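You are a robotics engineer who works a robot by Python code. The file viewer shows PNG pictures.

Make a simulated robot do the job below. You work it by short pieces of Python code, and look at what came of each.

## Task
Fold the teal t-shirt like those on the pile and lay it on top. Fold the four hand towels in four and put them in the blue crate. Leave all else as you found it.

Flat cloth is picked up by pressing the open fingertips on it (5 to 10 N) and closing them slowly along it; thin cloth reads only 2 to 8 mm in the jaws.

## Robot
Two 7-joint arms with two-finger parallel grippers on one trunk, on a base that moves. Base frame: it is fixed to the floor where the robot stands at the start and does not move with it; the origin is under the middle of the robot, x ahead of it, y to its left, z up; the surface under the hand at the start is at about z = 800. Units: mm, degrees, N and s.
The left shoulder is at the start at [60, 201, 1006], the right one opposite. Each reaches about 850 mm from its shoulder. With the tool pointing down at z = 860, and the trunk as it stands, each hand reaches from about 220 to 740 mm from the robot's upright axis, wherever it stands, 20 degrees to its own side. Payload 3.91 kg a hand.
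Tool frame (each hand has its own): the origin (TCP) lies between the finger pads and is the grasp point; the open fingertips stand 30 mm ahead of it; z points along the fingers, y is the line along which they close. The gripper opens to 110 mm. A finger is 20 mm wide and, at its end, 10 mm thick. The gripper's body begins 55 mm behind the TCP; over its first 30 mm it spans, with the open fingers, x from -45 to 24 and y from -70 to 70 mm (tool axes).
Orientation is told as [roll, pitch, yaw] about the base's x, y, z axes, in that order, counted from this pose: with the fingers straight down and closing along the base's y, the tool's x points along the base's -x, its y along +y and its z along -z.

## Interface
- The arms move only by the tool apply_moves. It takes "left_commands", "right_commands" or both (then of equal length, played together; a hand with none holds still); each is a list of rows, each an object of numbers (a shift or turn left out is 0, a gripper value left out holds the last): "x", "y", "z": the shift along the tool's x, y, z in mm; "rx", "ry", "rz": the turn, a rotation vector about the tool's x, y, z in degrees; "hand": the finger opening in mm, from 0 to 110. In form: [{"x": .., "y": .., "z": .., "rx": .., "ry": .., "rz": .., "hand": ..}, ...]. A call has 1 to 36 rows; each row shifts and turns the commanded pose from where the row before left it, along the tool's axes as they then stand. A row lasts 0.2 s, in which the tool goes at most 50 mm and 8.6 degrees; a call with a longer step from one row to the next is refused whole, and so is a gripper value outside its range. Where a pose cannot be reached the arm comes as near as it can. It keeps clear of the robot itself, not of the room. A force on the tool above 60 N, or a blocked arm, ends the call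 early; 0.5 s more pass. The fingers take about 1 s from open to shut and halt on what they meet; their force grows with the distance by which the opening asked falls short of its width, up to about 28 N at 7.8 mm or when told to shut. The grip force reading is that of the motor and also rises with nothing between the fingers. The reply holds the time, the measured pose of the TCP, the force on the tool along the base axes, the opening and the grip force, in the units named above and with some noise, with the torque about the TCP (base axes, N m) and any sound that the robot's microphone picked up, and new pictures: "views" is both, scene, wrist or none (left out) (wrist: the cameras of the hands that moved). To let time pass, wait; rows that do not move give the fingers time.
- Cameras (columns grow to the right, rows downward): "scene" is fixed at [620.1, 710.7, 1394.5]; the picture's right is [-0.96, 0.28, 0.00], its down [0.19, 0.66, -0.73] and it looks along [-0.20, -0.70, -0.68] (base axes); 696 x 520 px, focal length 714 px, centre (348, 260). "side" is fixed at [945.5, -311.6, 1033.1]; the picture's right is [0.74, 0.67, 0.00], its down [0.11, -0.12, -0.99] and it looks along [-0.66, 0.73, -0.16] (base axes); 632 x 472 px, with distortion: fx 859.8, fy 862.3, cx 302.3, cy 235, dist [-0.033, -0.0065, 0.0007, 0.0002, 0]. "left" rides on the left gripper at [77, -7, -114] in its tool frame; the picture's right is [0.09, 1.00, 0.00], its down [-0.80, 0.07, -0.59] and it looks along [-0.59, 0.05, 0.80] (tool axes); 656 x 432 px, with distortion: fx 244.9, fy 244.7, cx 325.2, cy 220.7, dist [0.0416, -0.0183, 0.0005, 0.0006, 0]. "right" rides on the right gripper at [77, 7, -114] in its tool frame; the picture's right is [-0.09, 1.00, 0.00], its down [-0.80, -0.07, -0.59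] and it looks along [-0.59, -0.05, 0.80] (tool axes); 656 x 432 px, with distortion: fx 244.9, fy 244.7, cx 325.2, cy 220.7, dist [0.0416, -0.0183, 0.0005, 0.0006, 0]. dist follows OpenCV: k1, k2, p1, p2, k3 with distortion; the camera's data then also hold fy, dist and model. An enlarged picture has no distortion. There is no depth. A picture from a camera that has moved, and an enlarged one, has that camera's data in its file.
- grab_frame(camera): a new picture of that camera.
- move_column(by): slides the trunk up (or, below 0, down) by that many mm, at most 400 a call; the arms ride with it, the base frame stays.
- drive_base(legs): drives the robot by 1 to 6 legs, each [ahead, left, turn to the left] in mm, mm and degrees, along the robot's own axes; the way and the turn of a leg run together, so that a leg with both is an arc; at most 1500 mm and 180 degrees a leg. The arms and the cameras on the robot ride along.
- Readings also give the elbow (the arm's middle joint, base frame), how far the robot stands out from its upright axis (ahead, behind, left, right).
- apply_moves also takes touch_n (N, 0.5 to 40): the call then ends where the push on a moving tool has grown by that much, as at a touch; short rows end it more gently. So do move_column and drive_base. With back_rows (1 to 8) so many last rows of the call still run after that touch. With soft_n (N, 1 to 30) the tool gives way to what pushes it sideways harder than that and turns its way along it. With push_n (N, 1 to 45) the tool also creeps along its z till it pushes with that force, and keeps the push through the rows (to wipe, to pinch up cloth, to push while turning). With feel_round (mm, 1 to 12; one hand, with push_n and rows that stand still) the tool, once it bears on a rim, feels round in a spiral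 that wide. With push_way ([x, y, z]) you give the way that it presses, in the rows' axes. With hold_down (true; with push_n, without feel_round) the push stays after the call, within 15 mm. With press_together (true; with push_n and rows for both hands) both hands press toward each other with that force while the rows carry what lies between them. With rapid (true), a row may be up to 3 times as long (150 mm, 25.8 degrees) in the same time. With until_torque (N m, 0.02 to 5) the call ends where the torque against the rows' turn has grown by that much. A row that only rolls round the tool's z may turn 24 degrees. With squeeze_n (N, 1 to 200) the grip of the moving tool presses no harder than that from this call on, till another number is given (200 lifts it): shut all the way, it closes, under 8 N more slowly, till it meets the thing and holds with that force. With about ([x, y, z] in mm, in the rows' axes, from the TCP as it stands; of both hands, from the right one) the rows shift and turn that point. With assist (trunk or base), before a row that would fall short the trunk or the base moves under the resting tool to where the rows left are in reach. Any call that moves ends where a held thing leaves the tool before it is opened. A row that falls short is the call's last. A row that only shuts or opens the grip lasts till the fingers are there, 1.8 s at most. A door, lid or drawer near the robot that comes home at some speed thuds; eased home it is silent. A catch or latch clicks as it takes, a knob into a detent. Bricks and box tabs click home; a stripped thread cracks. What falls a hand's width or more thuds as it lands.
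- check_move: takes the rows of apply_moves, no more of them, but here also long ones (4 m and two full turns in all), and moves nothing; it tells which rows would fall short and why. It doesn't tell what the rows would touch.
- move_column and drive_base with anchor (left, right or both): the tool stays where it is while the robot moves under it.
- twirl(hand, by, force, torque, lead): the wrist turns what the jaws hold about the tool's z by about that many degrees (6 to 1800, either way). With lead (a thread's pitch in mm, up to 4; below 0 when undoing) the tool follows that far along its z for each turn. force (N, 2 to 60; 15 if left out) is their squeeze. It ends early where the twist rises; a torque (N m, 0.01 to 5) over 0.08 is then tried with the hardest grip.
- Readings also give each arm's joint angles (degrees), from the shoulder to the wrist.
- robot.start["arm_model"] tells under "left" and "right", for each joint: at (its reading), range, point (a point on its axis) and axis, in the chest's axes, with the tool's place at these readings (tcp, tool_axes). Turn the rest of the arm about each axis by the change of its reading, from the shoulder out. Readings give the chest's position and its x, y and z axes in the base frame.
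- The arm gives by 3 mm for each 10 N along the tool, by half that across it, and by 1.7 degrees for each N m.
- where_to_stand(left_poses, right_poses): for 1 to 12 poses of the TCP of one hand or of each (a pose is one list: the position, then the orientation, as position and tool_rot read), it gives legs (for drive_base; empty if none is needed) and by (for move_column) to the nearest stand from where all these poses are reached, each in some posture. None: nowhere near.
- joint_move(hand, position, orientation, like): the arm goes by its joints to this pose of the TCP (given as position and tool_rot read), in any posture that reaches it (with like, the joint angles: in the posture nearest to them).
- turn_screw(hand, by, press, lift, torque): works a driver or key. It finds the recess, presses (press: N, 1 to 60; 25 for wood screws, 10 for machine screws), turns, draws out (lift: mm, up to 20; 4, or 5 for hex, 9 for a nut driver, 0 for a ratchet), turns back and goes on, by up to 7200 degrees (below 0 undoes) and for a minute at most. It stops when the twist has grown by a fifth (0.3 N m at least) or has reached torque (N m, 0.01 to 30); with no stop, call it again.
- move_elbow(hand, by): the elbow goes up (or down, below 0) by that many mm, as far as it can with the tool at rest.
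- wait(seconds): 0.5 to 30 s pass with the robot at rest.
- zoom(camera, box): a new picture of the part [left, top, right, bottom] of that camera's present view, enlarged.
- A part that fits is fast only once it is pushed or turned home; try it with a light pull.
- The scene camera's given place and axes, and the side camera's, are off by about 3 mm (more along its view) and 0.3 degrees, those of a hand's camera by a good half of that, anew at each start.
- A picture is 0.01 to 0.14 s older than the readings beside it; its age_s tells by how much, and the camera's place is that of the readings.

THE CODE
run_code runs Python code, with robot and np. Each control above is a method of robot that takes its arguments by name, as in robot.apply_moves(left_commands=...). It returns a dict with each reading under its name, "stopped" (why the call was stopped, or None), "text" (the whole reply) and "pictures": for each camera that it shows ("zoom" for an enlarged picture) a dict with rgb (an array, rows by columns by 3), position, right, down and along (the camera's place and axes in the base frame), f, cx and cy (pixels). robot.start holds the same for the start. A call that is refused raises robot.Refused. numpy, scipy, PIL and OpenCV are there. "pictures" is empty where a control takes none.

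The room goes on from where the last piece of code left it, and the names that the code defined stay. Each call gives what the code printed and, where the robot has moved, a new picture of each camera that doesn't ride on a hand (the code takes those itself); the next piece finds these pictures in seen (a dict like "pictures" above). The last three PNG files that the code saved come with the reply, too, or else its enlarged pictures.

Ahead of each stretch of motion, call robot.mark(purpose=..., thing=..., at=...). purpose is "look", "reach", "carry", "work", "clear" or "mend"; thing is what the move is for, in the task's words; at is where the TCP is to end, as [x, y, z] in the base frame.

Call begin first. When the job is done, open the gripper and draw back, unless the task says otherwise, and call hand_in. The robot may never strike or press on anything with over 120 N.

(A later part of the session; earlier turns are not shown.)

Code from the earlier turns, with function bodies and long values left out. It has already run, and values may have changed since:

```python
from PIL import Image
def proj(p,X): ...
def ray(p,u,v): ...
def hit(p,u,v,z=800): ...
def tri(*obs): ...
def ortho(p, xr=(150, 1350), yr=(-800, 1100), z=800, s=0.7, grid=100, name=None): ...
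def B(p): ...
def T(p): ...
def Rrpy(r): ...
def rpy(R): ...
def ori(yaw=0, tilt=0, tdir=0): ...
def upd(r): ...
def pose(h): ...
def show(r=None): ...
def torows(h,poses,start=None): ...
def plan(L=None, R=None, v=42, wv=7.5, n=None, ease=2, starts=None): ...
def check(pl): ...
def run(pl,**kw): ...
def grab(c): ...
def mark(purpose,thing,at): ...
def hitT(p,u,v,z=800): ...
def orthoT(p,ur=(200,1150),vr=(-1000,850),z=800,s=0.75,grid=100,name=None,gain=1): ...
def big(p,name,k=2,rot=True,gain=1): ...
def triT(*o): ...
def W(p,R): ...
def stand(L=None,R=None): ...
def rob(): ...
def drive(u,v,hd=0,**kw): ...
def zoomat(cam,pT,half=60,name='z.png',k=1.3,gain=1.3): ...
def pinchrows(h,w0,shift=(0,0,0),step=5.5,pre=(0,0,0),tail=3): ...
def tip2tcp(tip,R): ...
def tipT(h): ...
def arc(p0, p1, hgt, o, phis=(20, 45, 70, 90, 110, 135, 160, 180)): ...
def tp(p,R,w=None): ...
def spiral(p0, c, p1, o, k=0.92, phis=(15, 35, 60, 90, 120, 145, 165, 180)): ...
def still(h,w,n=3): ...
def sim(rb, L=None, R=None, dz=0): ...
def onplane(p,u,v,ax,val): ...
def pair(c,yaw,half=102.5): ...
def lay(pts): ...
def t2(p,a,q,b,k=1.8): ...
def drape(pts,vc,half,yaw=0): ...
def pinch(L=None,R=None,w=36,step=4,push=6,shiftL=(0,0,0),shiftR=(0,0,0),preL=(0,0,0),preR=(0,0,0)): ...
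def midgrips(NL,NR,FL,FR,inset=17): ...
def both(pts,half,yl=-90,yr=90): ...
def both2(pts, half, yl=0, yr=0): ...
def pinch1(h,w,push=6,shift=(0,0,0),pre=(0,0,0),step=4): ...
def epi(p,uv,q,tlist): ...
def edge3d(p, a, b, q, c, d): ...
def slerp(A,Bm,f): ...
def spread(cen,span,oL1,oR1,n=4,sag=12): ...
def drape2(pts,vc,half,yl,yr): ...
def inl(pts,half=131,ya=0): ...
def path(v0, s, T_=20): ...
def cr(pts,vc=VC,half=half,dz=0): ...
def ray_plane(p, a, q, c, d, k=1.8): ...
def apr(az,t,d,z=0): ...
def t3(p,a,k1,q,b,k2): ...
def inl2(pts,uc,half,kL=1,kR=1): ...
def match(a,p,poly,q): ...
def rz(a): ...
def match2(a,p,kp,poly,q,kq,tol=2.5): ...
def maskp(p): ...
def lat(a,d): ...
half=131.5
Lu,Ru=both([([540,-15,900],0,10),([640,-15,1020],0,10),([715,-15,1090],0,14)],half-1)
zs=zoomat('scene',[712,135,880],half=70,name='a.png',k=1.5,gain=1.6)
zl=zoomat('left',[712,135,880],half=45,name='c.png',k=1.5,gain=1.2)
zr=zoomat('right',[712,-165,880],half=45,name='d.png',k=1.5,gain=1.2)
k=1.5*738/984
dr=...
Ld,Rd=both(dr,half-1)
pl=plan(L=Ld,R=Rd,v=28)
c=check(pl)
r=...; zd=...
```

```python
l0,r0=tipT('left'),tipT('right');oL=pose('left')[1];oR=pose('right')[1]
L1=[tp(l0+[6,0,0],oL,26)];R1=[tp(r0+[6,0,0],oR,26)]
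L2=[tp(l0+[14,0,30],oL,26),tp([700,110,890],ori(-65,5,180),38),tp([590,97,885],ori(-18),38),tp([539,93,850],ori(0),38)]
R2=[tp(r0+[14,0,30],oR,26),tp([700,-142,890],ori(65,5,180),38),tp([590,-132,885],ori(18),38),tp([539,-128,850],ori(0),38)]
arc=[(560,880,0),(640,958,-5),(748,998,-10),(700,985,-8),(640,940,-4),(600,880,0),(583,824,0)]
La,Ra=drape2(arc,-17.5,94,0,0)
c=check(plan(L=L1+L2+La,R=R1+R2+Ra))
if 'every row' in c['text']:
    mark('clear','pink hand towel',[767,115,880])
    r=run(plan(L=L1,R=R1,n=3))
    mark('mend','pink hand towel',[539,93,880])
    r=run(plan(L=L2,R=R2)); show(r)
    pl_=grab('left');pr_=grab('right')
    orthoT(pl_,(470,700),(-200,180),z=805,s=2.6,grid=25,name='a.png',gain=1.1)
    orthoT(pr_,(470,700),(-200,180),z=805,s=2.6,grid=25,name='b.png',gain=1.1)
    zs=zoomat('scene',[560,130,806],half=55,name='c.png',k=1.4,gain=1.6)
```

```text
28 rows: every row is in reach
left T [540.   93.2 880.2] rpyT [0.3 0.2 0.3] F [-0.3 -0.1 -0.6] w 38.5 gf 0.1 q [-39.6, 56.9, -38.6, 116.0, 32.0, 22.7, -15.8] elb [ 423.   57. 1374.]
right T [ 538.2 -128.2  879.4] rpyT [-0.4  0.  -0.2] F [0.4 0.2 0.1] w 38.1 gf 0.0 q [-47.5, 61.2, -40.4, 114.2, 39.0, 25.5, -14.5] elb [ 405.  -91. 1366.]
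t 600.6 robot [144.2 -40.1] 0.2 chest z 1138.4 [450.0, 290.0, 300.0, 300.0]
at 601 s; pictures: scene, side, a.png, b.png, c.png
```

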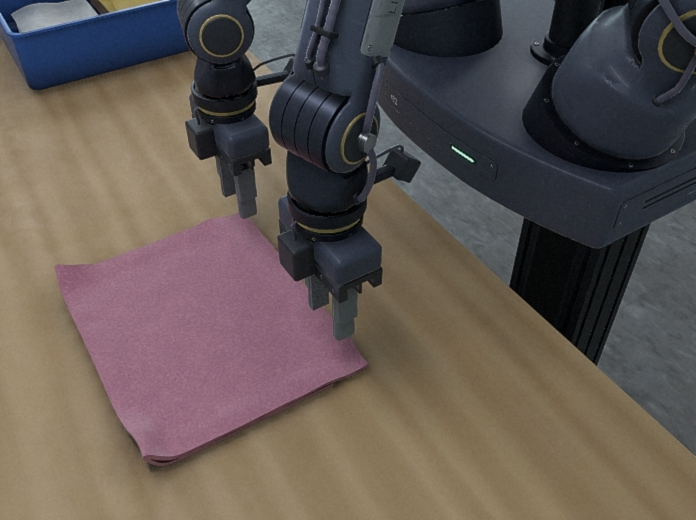

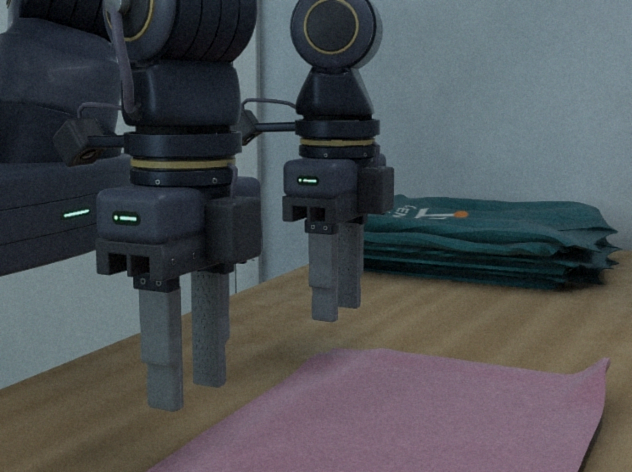

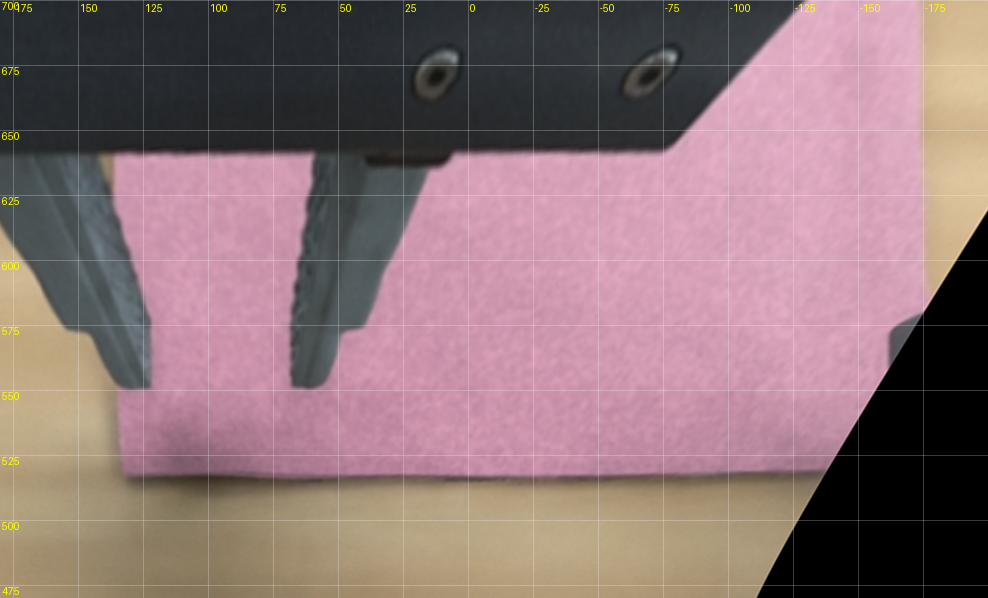

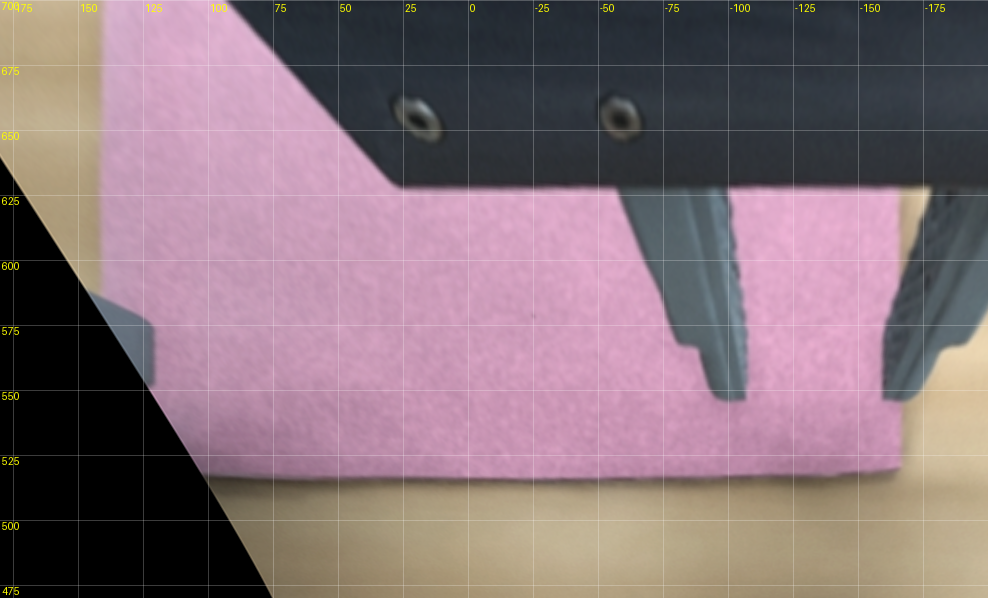

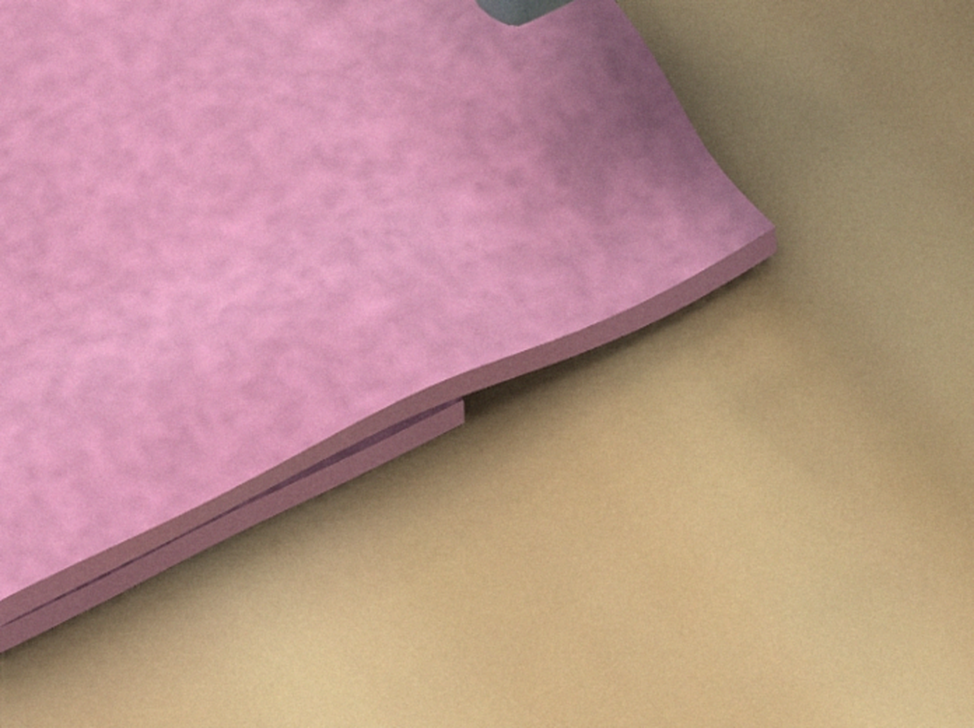

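```python
mark('mend','pink hand towel',[534,93,834])
r=run(plan(L=[tp([534,93,811],ori(0),38)],R=[tp([534,-126,811],ori(0),38)],v=22))
r=pinch(True,True,w=38,step=4.4,push=7,preL=(0,0,-4),preR=(0,0,-4),shiftL=(0,-17,0),shiftR=(0,17,0))
pl_=grab('left');pr_=grab('right'); big(pl_,'a.png',1.4);big(pr_,'b.png',1.4)
```

```text
left T [533.4  76.4 833.6] rpyT [ 0.1 -0.3 -0.3] F [-0.1  2.7  7.1] w 4.5 gf 16.7 q [-34.9, 63.3, -31.3, 114.6, 34.7, 14.8, -16.5] elb [ 453.   53. 1341.]
right T [ 534.3 -110.2  834.1] rpyT [ 0.3 -0.1  0.2] F [-0.4 -1.8  5.5] w 4.9 gf 6.6 q [-42.8, 67.1, -33.1, 111.8, 41.8, 18.9, -15.4] elb [ 434.  -86. 1335.]
t 604.0 robot [144.2 -40.1] 0.2 chest z 1138.5 [440.0, 290.0, 300.0, 300.0]
at 604 s; pictures: scene, side, a.png, b.png
```

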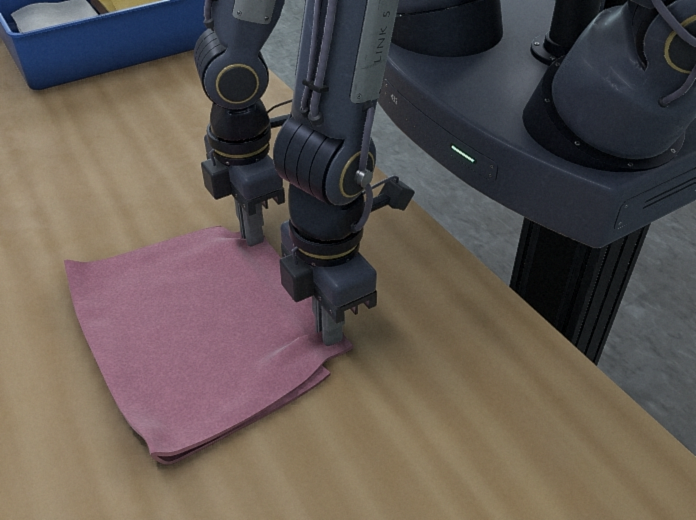

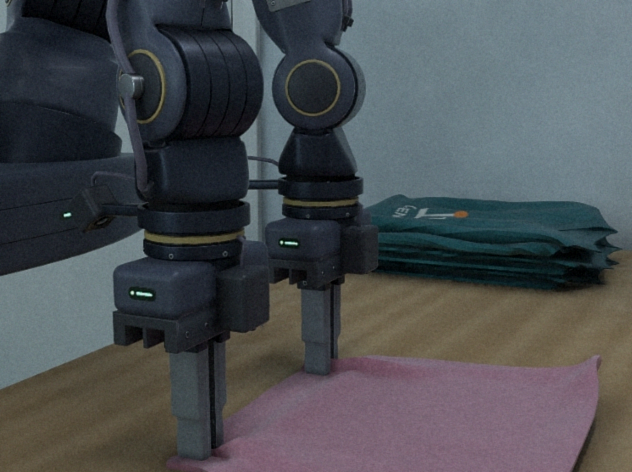

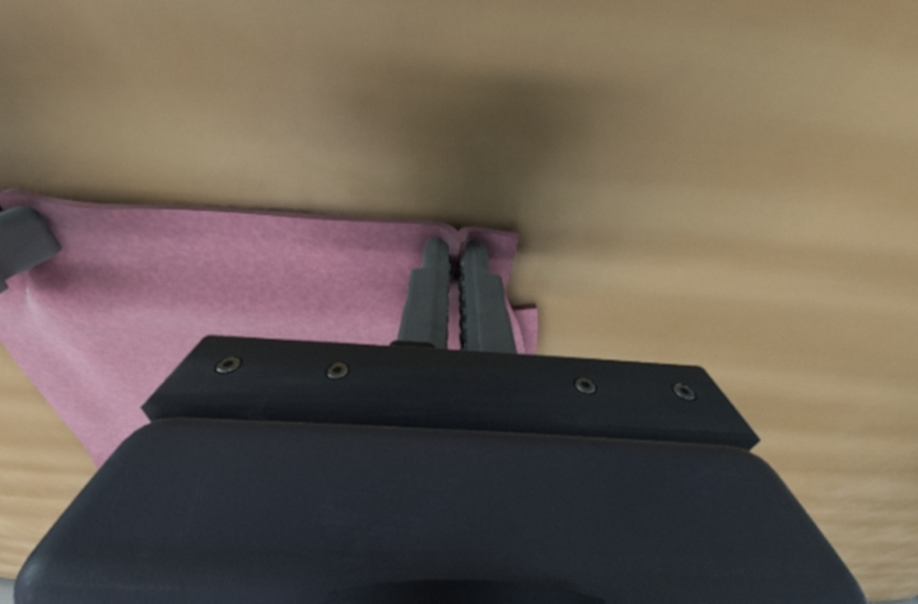

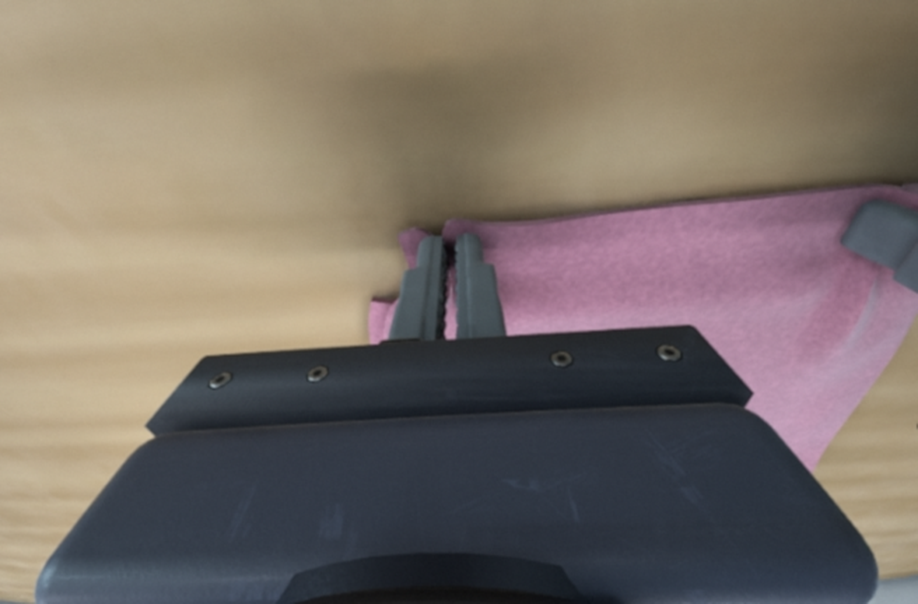

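```python
La,Ra=drape2([(556,880,0),(636,958,-5),(742,1000,-10)],-17,93,0,0)
mark('mend','pink hand towel',La[-1][0])
r=run(plan(L=La,R=Ra,v=28)); show(r)
ps_=grab('scene');orthoT(ps_,(480,880),(-230,220),z=804,s=2,grid=50,name='a.png',gain=1.3)
pl_=grab('left');orthoT(pl_,(480,880),(-230,220),z=804,s=2,grid=50,name='b.png',gain=1.1)
```

```text
left T [ 748.3   76.5 1026.4] rpyT [-0.1 10.  -0. ] F [-0.4 -0.5 -1.2] w 4.5 gf 16.6 q [-28.0, 66.9, -45.5, 50.1, 21.7, 84.5, -1.0] elb [ 479.   71. 1313.]
right T [ 747.1 -109.3 1026.6] rpyT [-0.2  9.9 -0.1] F [-0.1  0.3 -0.1] w 4.2 gf 4.1 q [-31.8, 70.2, -48.0, 47.2, 25.6, 86.3, 2.6] elb [ 476. -122. 1303.]
t 607.8 robot [144.2 -40.1] 0.2 chest z 1138.1 [680.0, 290.0, 300.0, 300.0]
at 608 s; pictures: scene, side, a.png, b.png
```

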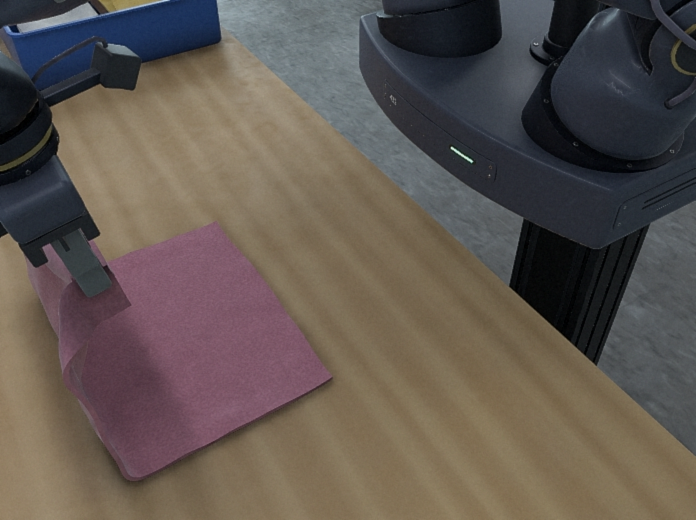

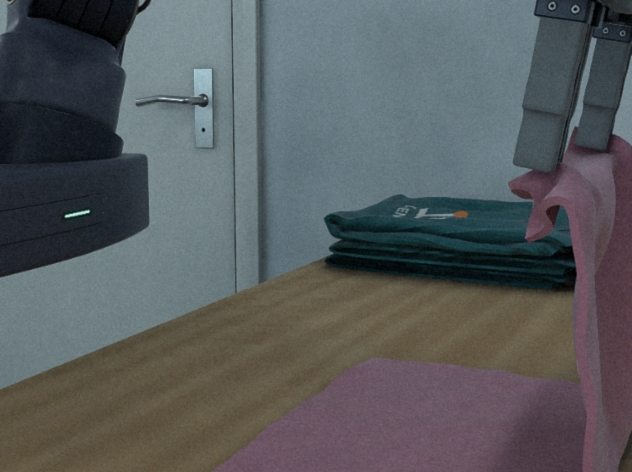

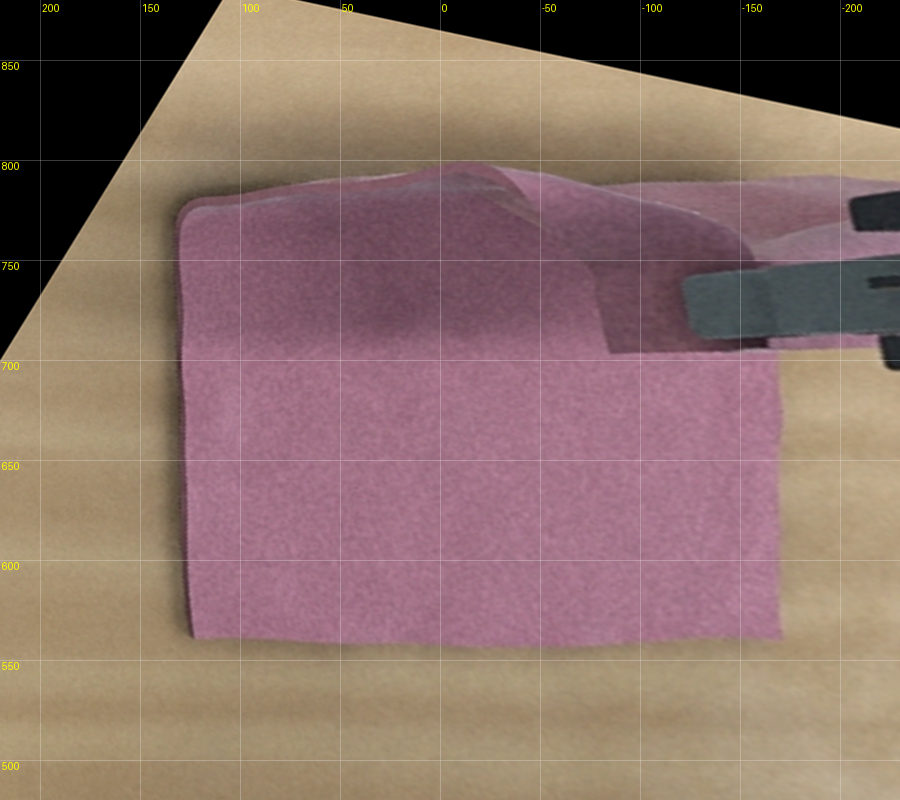

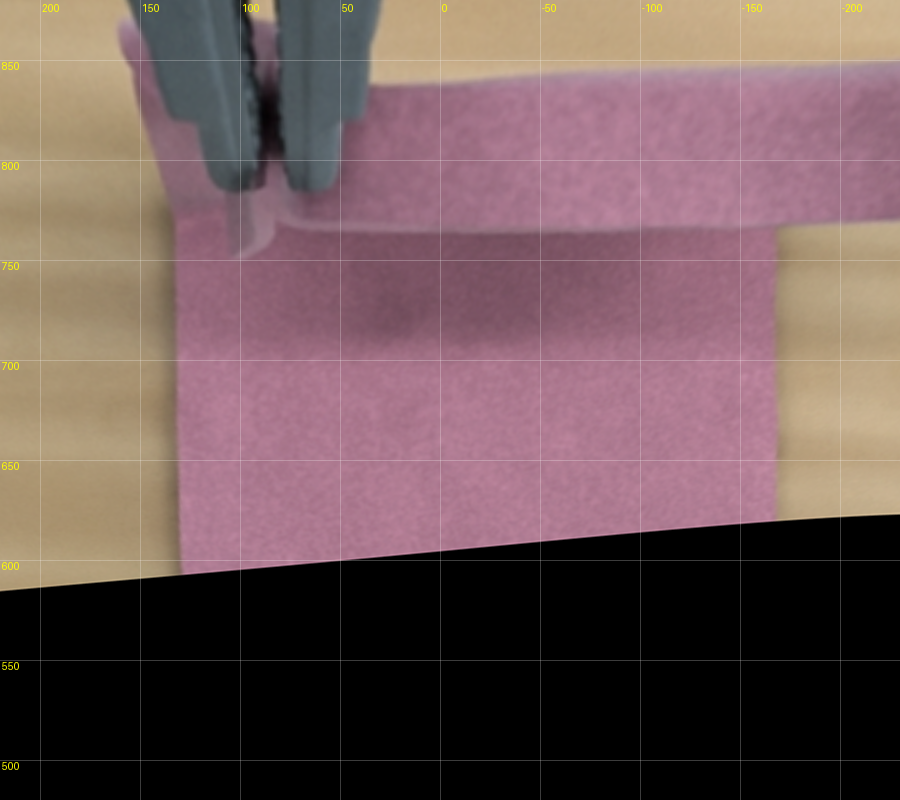

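```python
La,Ra=drape2([(695,987,-8),(632,943,-4),(592,885,0),(573,838,0)],-19,93,0,0)
mark('mend','pink hand towel',La[-1][0])
r=run(plan(L=La,R=Ra,v=28)); show(r)
zs=zoomat('scene',[580,90,820],half=60,name='a.png',k=1.4,gain=1.6)
pl_=grab('left');pr_=grab('right'); big(pl_,'b.png',1.4);big(pr_,'c.png',1.4)
```

```text
left T [572.4  73.7 868.9] rpyT [-0.   0.2 -0.1] F [-0.2 -0.5 -0.7] w 4.5 gf 16.5 q [-38.6, 61.1, -37.3, 108.2, 30.3, 26.2, -11.9] elb [ 437.   45. 1355.]
right T [ 572.5 -111.6  868.6] rpyT [-0.   0.3 -0.1] F [0.3 0.4 0. ] w 3.8 gf 3.6 q [-45.6, 65.4, -39.9, 105.7, 37.2, 29.8, -11.1] elb [ 420.  -83. 1346.]
t 611.3 robot [144.2 -40.1] 0.2 chest z 1138.3 [480.0, 290.0, 300.0, 300.0]
at 611 s; pictures: scene, side, a.png, b.png, c.png
```

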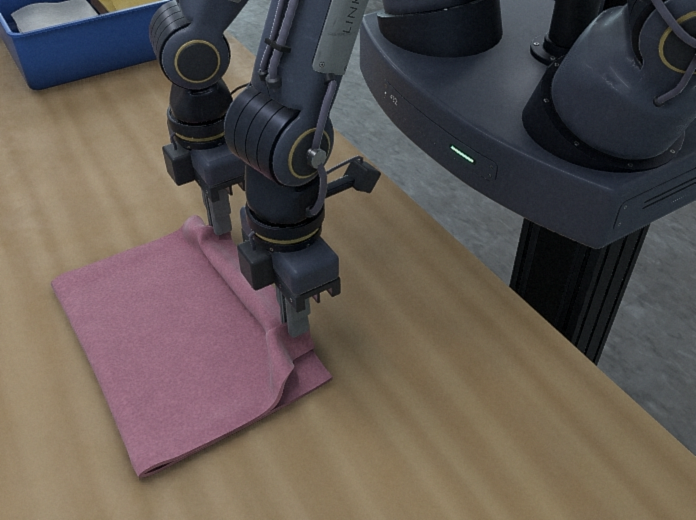

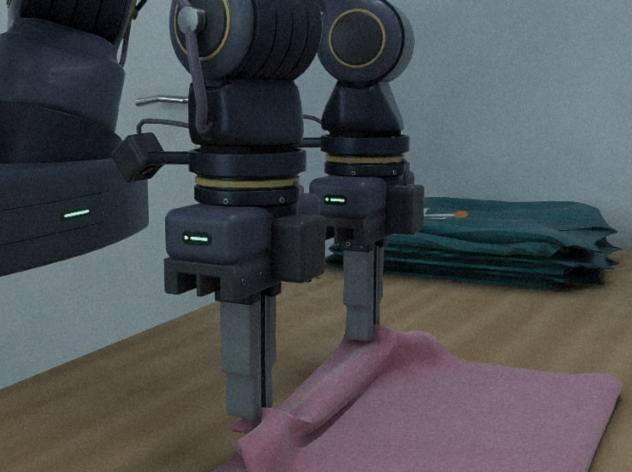

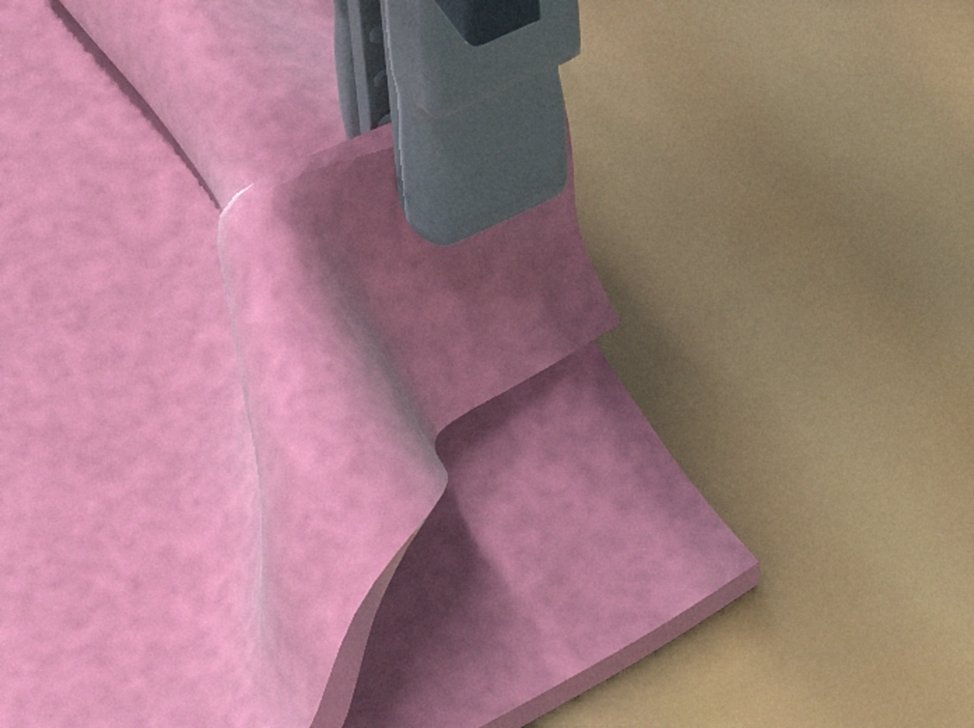

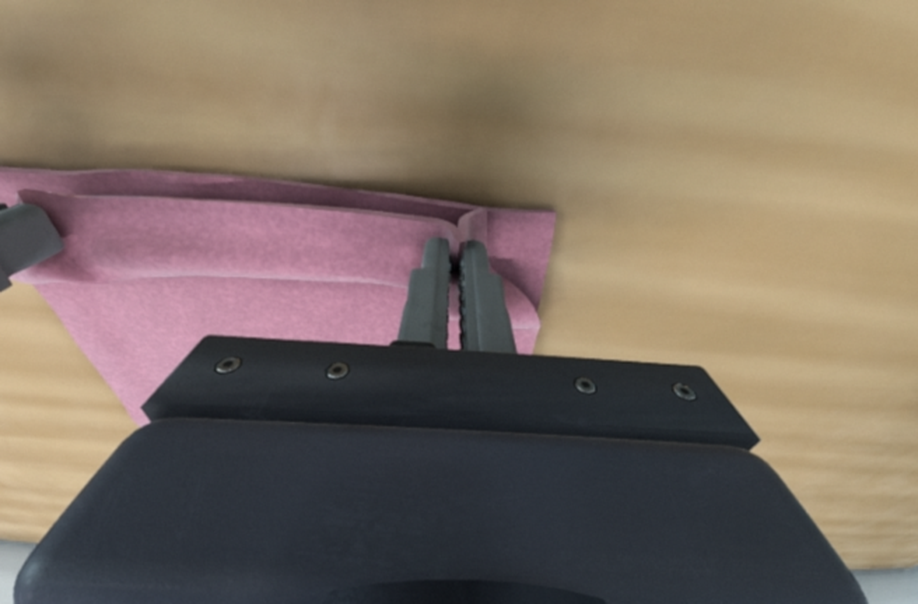

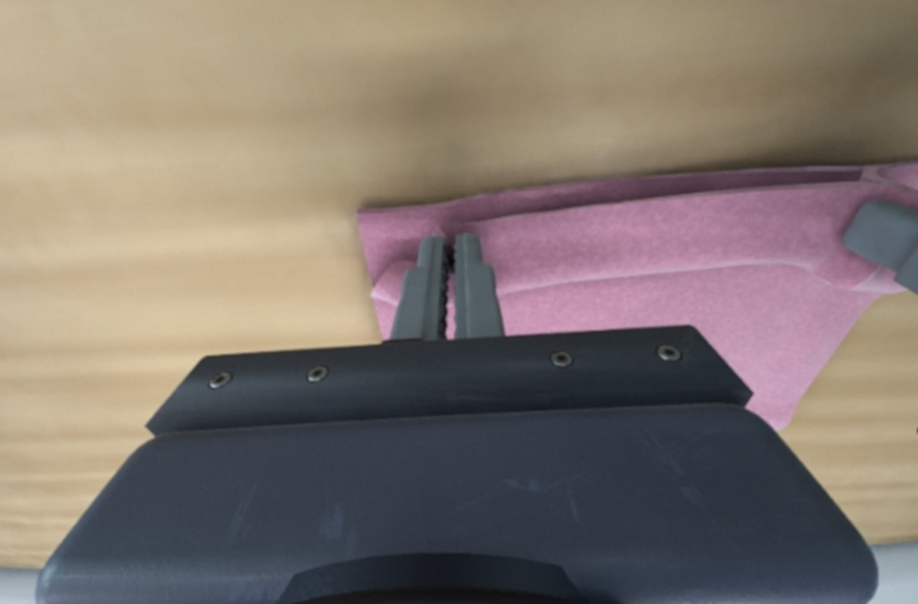

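```python
ps_=grab('scene');orthoT(ps_,(480,880),(-230,220),z=808,s=2,grid=25,name='a.png',gain=1.3)
zd=zoomat('side',[610,-60,825],half=170,name='b.png',k=1.8,gain=1.7)
zs=zoomat('scene',[680,130,810],half=130,name='c.png',k=1.8,gain=1.6)
```

```text
at 611 s; pictures: a.png, b.png, c.png
```

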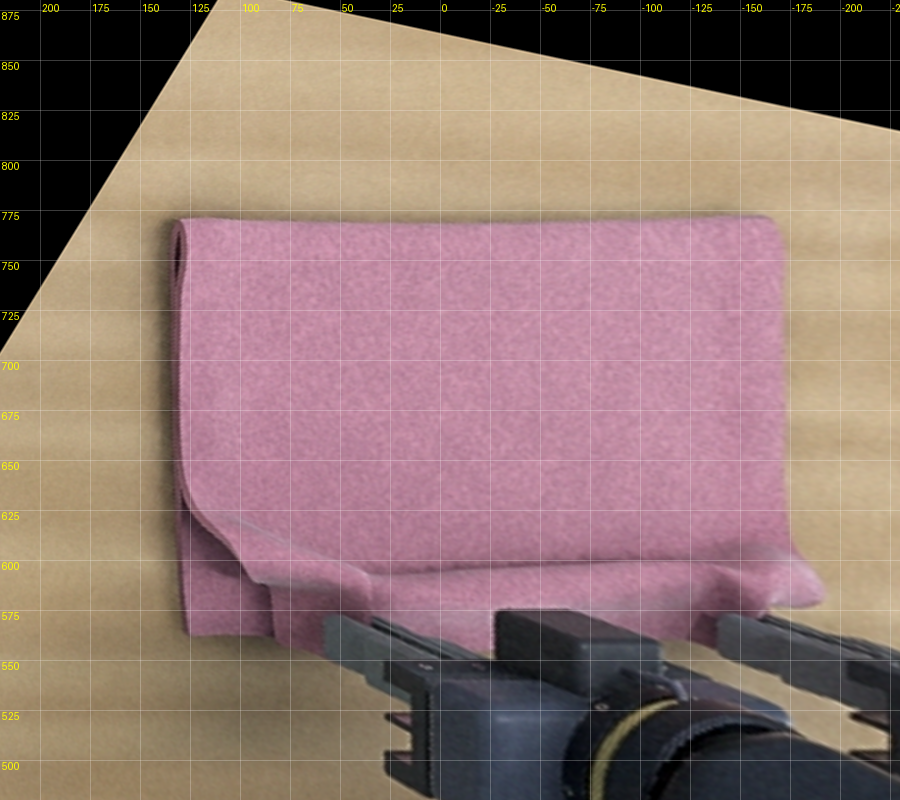

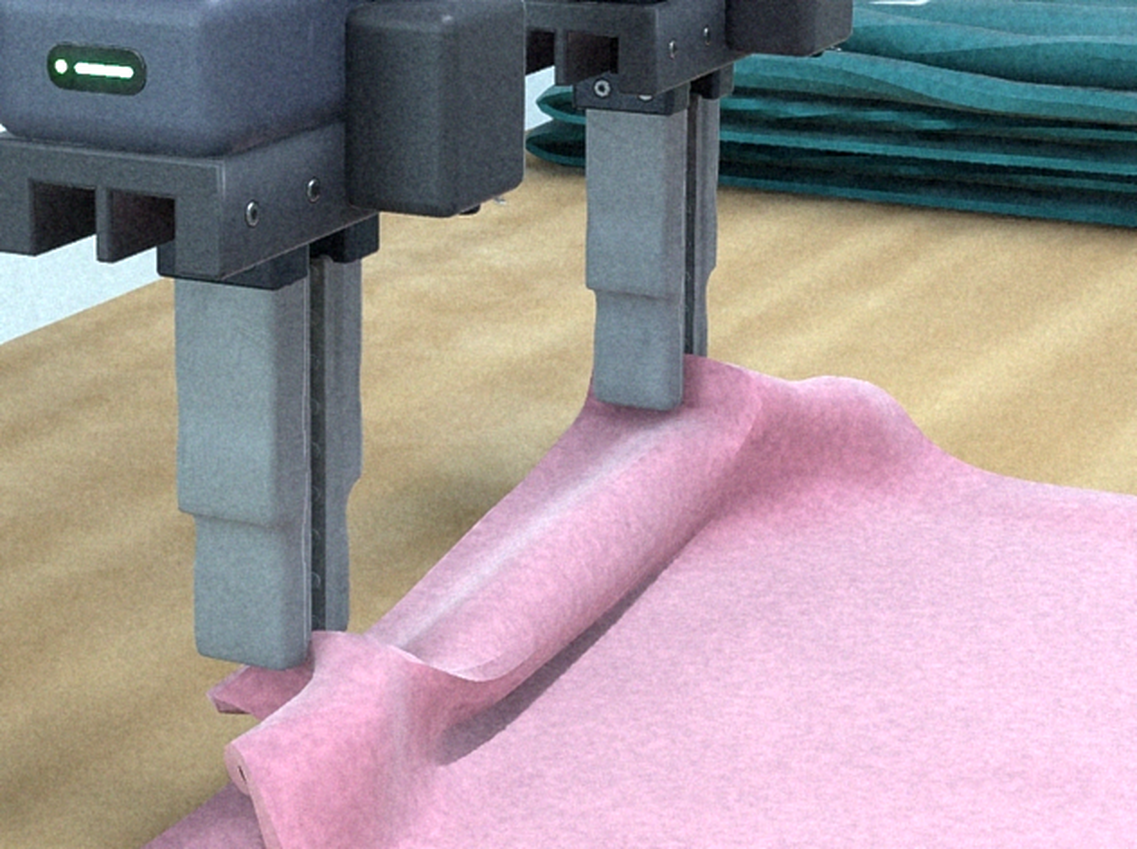

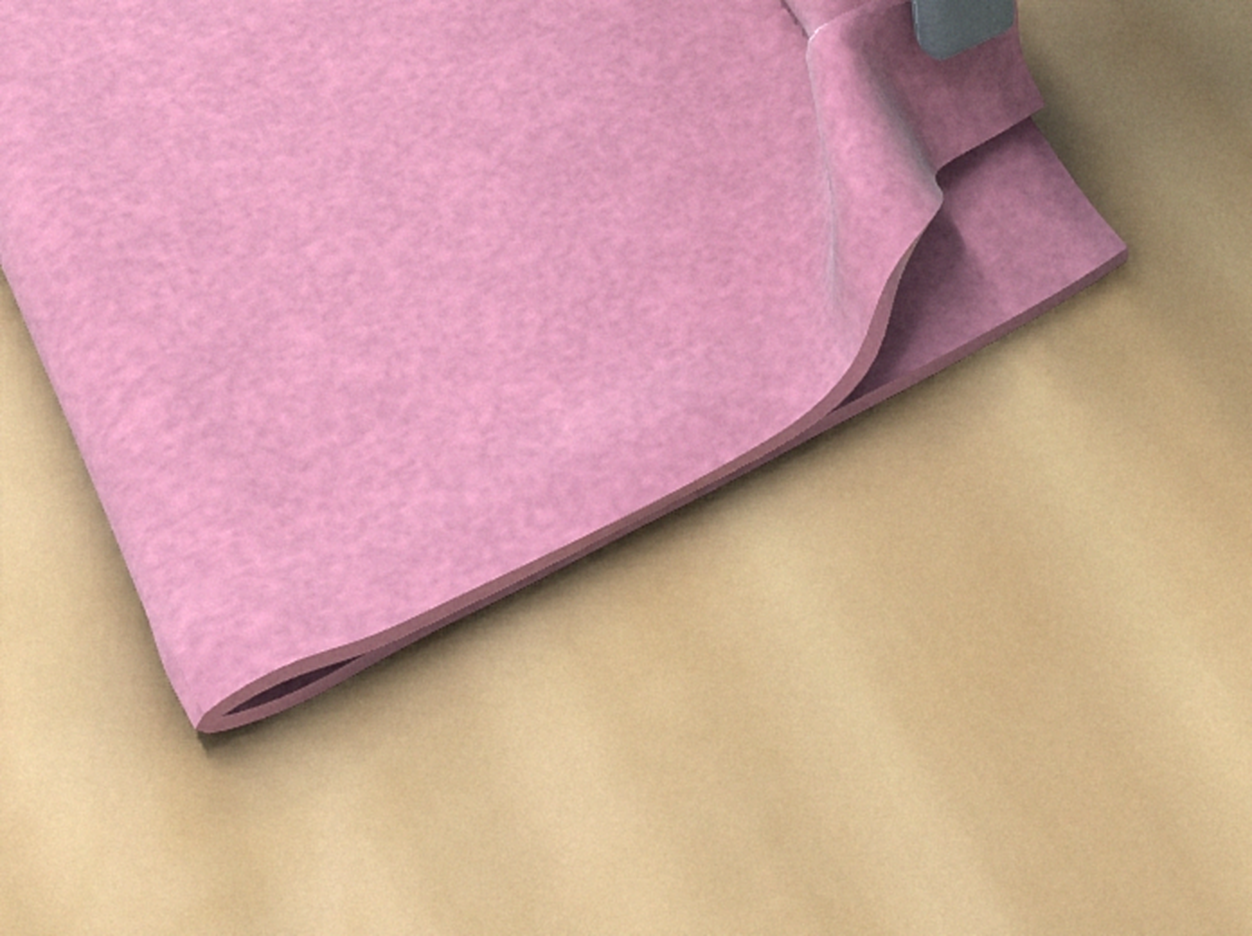

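```python
for t_ in(-18,-12,-6):
    La,Ra=drape2([(600,895,-2),(680,975,t_*.6),(768,992,t_),(770,982,t_)],-19,92,0,0)
    Lb,Rb=drape2([(715,972,t_*.8),(645,930,t_*.4),(595,872,0),(570,830,0)],-19,92,0,0)
    c=check(plan(L=La+Lb,R=Ra+Rb,v=28))
    if 'every row' in c['text']: break
if 'every row' in c['text']:
    mark('mend','pink hand towel',Lb[-1][0])
    r=run(plan(L=La+Lb,R=Ra+Rb,v=26)); show(r)
    ps_=grab('scene');orthoT(ps_,(480,880),(-230,220),z=808,s=2,grid=25,name='a.png',gain=1.3)
```

```text
22 rows: every row is in reach
left T [ 777.9   73.5 1016.8] rpyT [ 0.1 18.1  0.1] F [-0.6 -0.2 -1.2] w 4.2 gf 28.1 q [-15.2, 80.7, -43.1, 16.2, 23.9, 106.7, 5.0] elb [ 527.   99. 1220.]
right T [ 776.3 -110.9 1018.1] rpyT [-0.1 17.5 -0. ] F [ 0.2  0.1 -0.1] w 3.8 gf 2.9 q [-17.1, 83.6, -44.6, 11.4, 27.3, 108.5, 9.6] elb [ 526. -161. 1208.]
t 615.0 robot [144.2 -40.1] 0.2 chest z 1138.8 [750.0, 290.0, 290.0, 290.0]
at 615 s; pictures: scene, side, a.png
```

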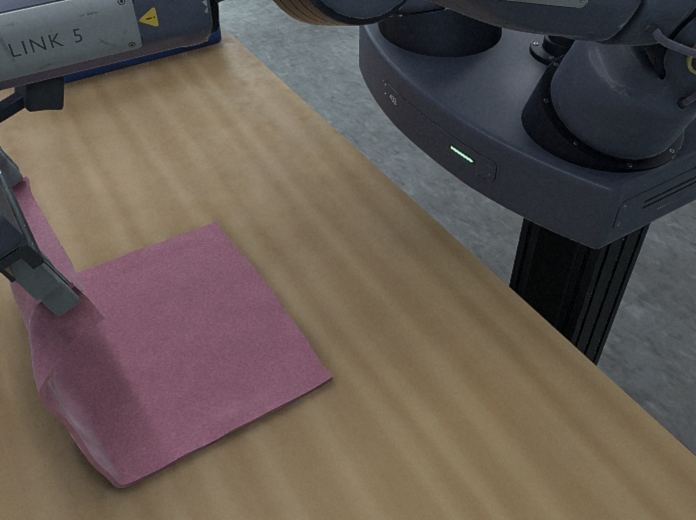

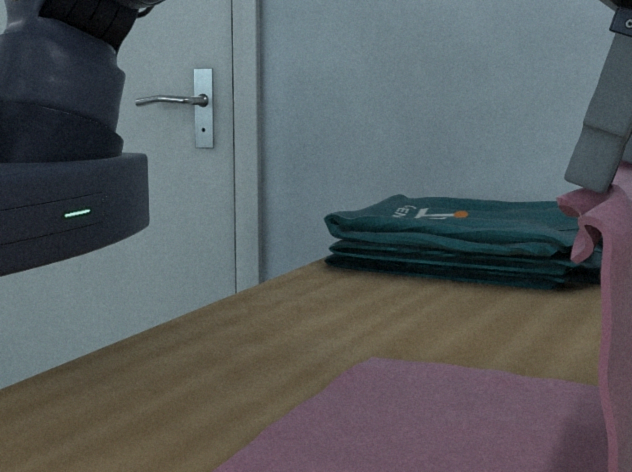

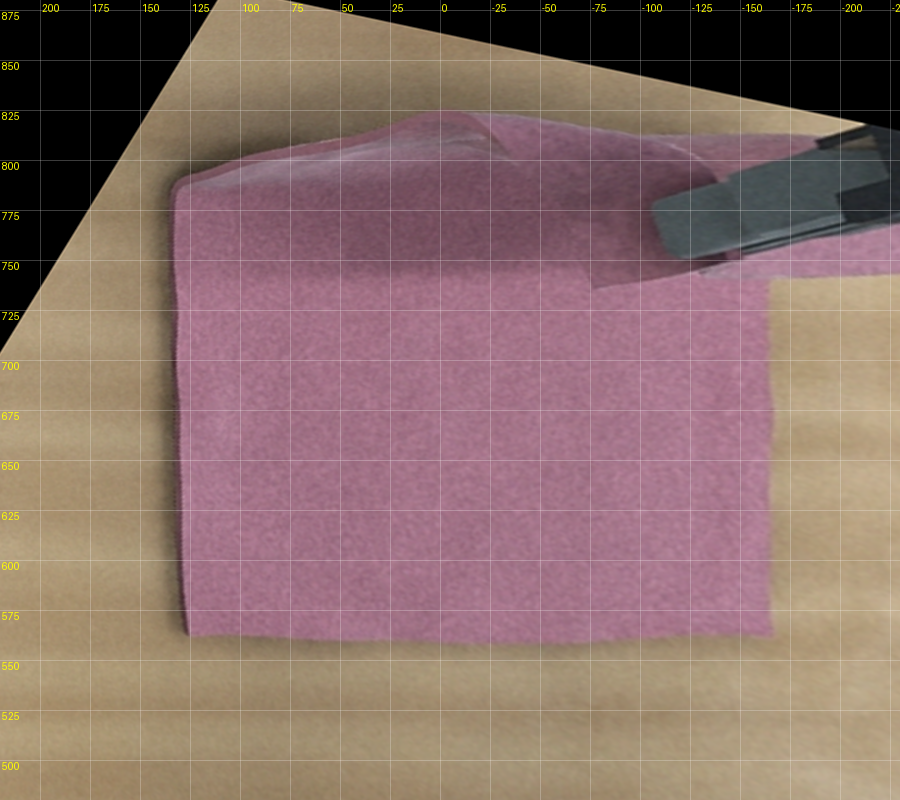

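```python
print(r['text']); print(len(La),len(Lb),[a[0].round() for a in La+Lb])
```

```text
time_s: 615.0
left_position: [730.5, 277.4, 1016.8]
left_tool_rot: [0.1, 18.1, 15.5]
left_contact_force: [-0.5, -0.3, -1.2]
left_moment: [0.03, -0.02, 0.0]
left_grip_width: 4.2
left_grip_force: 28.1
left_joint angles: [-15.2, 80.7, -43.1, 16.2, 23.9, 106.7, 5.0]
left_elbow: [482.0, 235.0, 1220.0]
right_position: [777.9, 99.2, 1018.1]
right_tool_rot: [-0.1, 17.5, 15.4]
right_contact_force: [0.2, 0.2, -0.1]
right_moment: [-0.01, 0.01, 0.02]
right_grip_width: 3.8
right_grip_force: 2.9
right_joint angles: [-17.1, 83.6, -44.6, 11.4, 27.3, 108.5, 9.6]
right_elbow: [550.0, -15.0, 1208.0]
right hand out of reach, approached as far as the arm can: row 12 (row 12: the arm is stretched; short by 3.0 mm and 0.0 degrees)
left joints allow a turn about the tool's z of: [180.0, -170.0]
right joints allow a turn about the tool's z of: [160.0, -180.0]
trunk travel left (down, up): [-583.0, 7.0]
robot x, y, heading: [149.7, -0.4, 15.6]
stands out: [750.0, 290.0, 290.0, 290.0]
chest position: [153.6, 2.0, 1138.8]
chest axes: [[0.9639, 0.2662, -0.0032], [-0.2662, 0.9639, 0.0], [0.0031, 0.0009, 1.0]]
stops so far: 2
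4 4 [array([601.,  73., 925.]), array([ 686.,   73., 1004.]), array([ 777.,   73., 1021.]), array([ 779.,   73., 1011.]), array([ 722.,   73., 1001.]), array([649.,  73., 960.]), array([595.,  73., 902.]), array([570.,  73., 860.])]
at 615 s; pictures: none, as the robot has not moved
```

```python
Lb,Rb=drape2([(752,979,-15),(712,968,-12),(645,928,-6),(595,872,0),(570,830,0)],-19,92,0,0)
pl=plan(L=Lb,R=Rb,v=26);c=check(pl)
if 'every row' in c['text']:
    mark('mend','pink hand towel',Lb[-1][0])
    r=run(pl); show(r); print('reach' in r['text'])
    ps_=grab('scene');orthoT(ps_,(480,880),(-230,220),z=808,s=2,grid=25,name='a.png',gain=1.3)
```

```text
13 rows: every row is in reach
left T [571.5  72.5 859.7] rpyT [-0.4  0.1 -0.1] F [-0.2 -0.1 -0.7] w 4.2 gf 28.2 q [-37.5, 62.1, -36.2, 108.1, 31.6, 24.7, -13.1] elb [ 442.   46. 1349.]
right T [ 568.8 -110.4  860.3] rpyT [0.1 0.2 0.1] F [ 0.4  0.1 -0.1] w 3.8 gf 3.0 q [-45.0, 66.2, -38.9, 106.1, 38.1, 28.2, -11.9] elb [ 424.  -81. 1342.]
t 618.9 robot [144.2 -40.1] 0.2 chest z 1138.2 [480.0, 290.0, 300.0, 300.0]
False
at 619 s; pictures: scene, side, a.png
```

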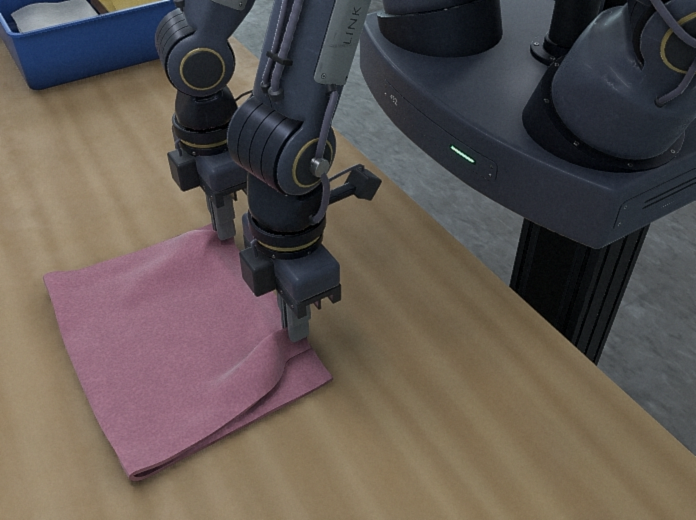

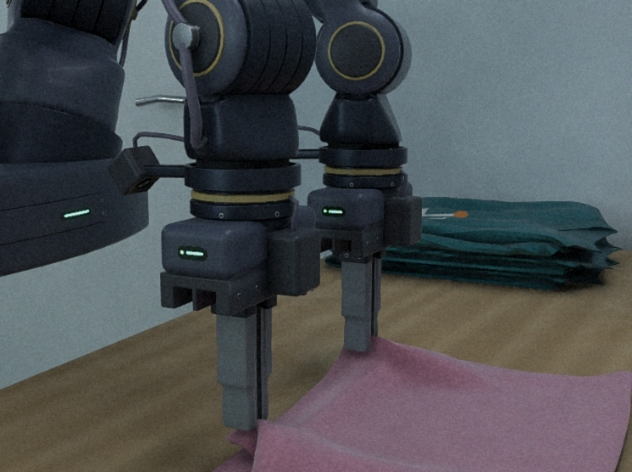

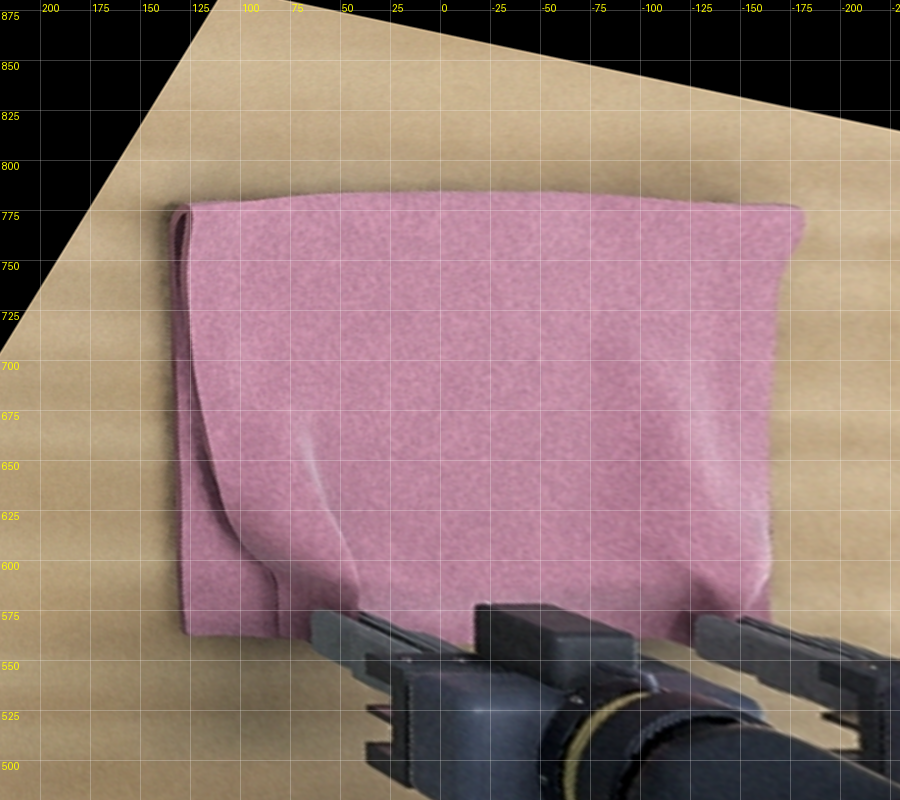

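```python
import inspect
print(tipT('left'),tipT('right'))
print(pose('left'),pose('right'))
```

```text
[571.43059365  72.33441734 829.70077677] [ 568.69690726 -110.36093704  830.30022846]
(array([531.7, 221.7, 859.7]), array([[-9.64555949e-01, -2.63878372e-01,  1.58738049e-04],
       [-2.63872648e-01,  9.64530698e-01, -7.19436031e-03],
       [ 1.74532837e-03, -6.98124966e-03, -9.99974108e-01]])) (array([577.7,  44.6, 860.3]), array([[-9.63624582e-01, -2.67232098e-01, -3.83011160e-03],
       [-2.67236748e-01,  9.63630614e-01,  7.49016969e-04],
       [ 3.49065142e-03,  1.74531773e-03, -9.99992385e-01]]))
at 619 s; pictures: none, as the robot has not moved
```

```python
show()
z=zoomat('scene',[660,-19,810],110,'a.png',1.4,1.3)
z2=zoomat('side',[640,-19,815],260,'b.png',1.4,1.2)
l=grab('left');r_=grab('right')
im=np.concatenate([l['rgb'],r_['rgb']],1);Image.fromarray(im).resize((1800,593),Image.LANCZOS).save('c.png')
```

```text
left T [571.5  72.5 859.7] rpyT [-0.4  0.1 -0.1] F [-0.2 -0.1 -0.7] w 4.2 gf 28.2 q [-37.5, 62.1, -36.2, 108.1, 31.6, 24.7, -13.1] elb [ 442.   46. 1349.]
right T [ 568.8 -110.4  860.3] rpyT [0.1 0.2 0.1] F [ 0.4  0.1 -0.1] w 3.8 gf 3.0 q [-45.0, 66.2, -38.9, 106.1, 38.1, 28.2, -11.9] elb [ 424.  -81. 1342.]
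t 618.9 robot [144.2 -40.1] 0.2 chest z 1138.2 [480.0, 290.0, 300.0, 300.0]
at 619 s; pictures: a.png, b.png, c.png
```

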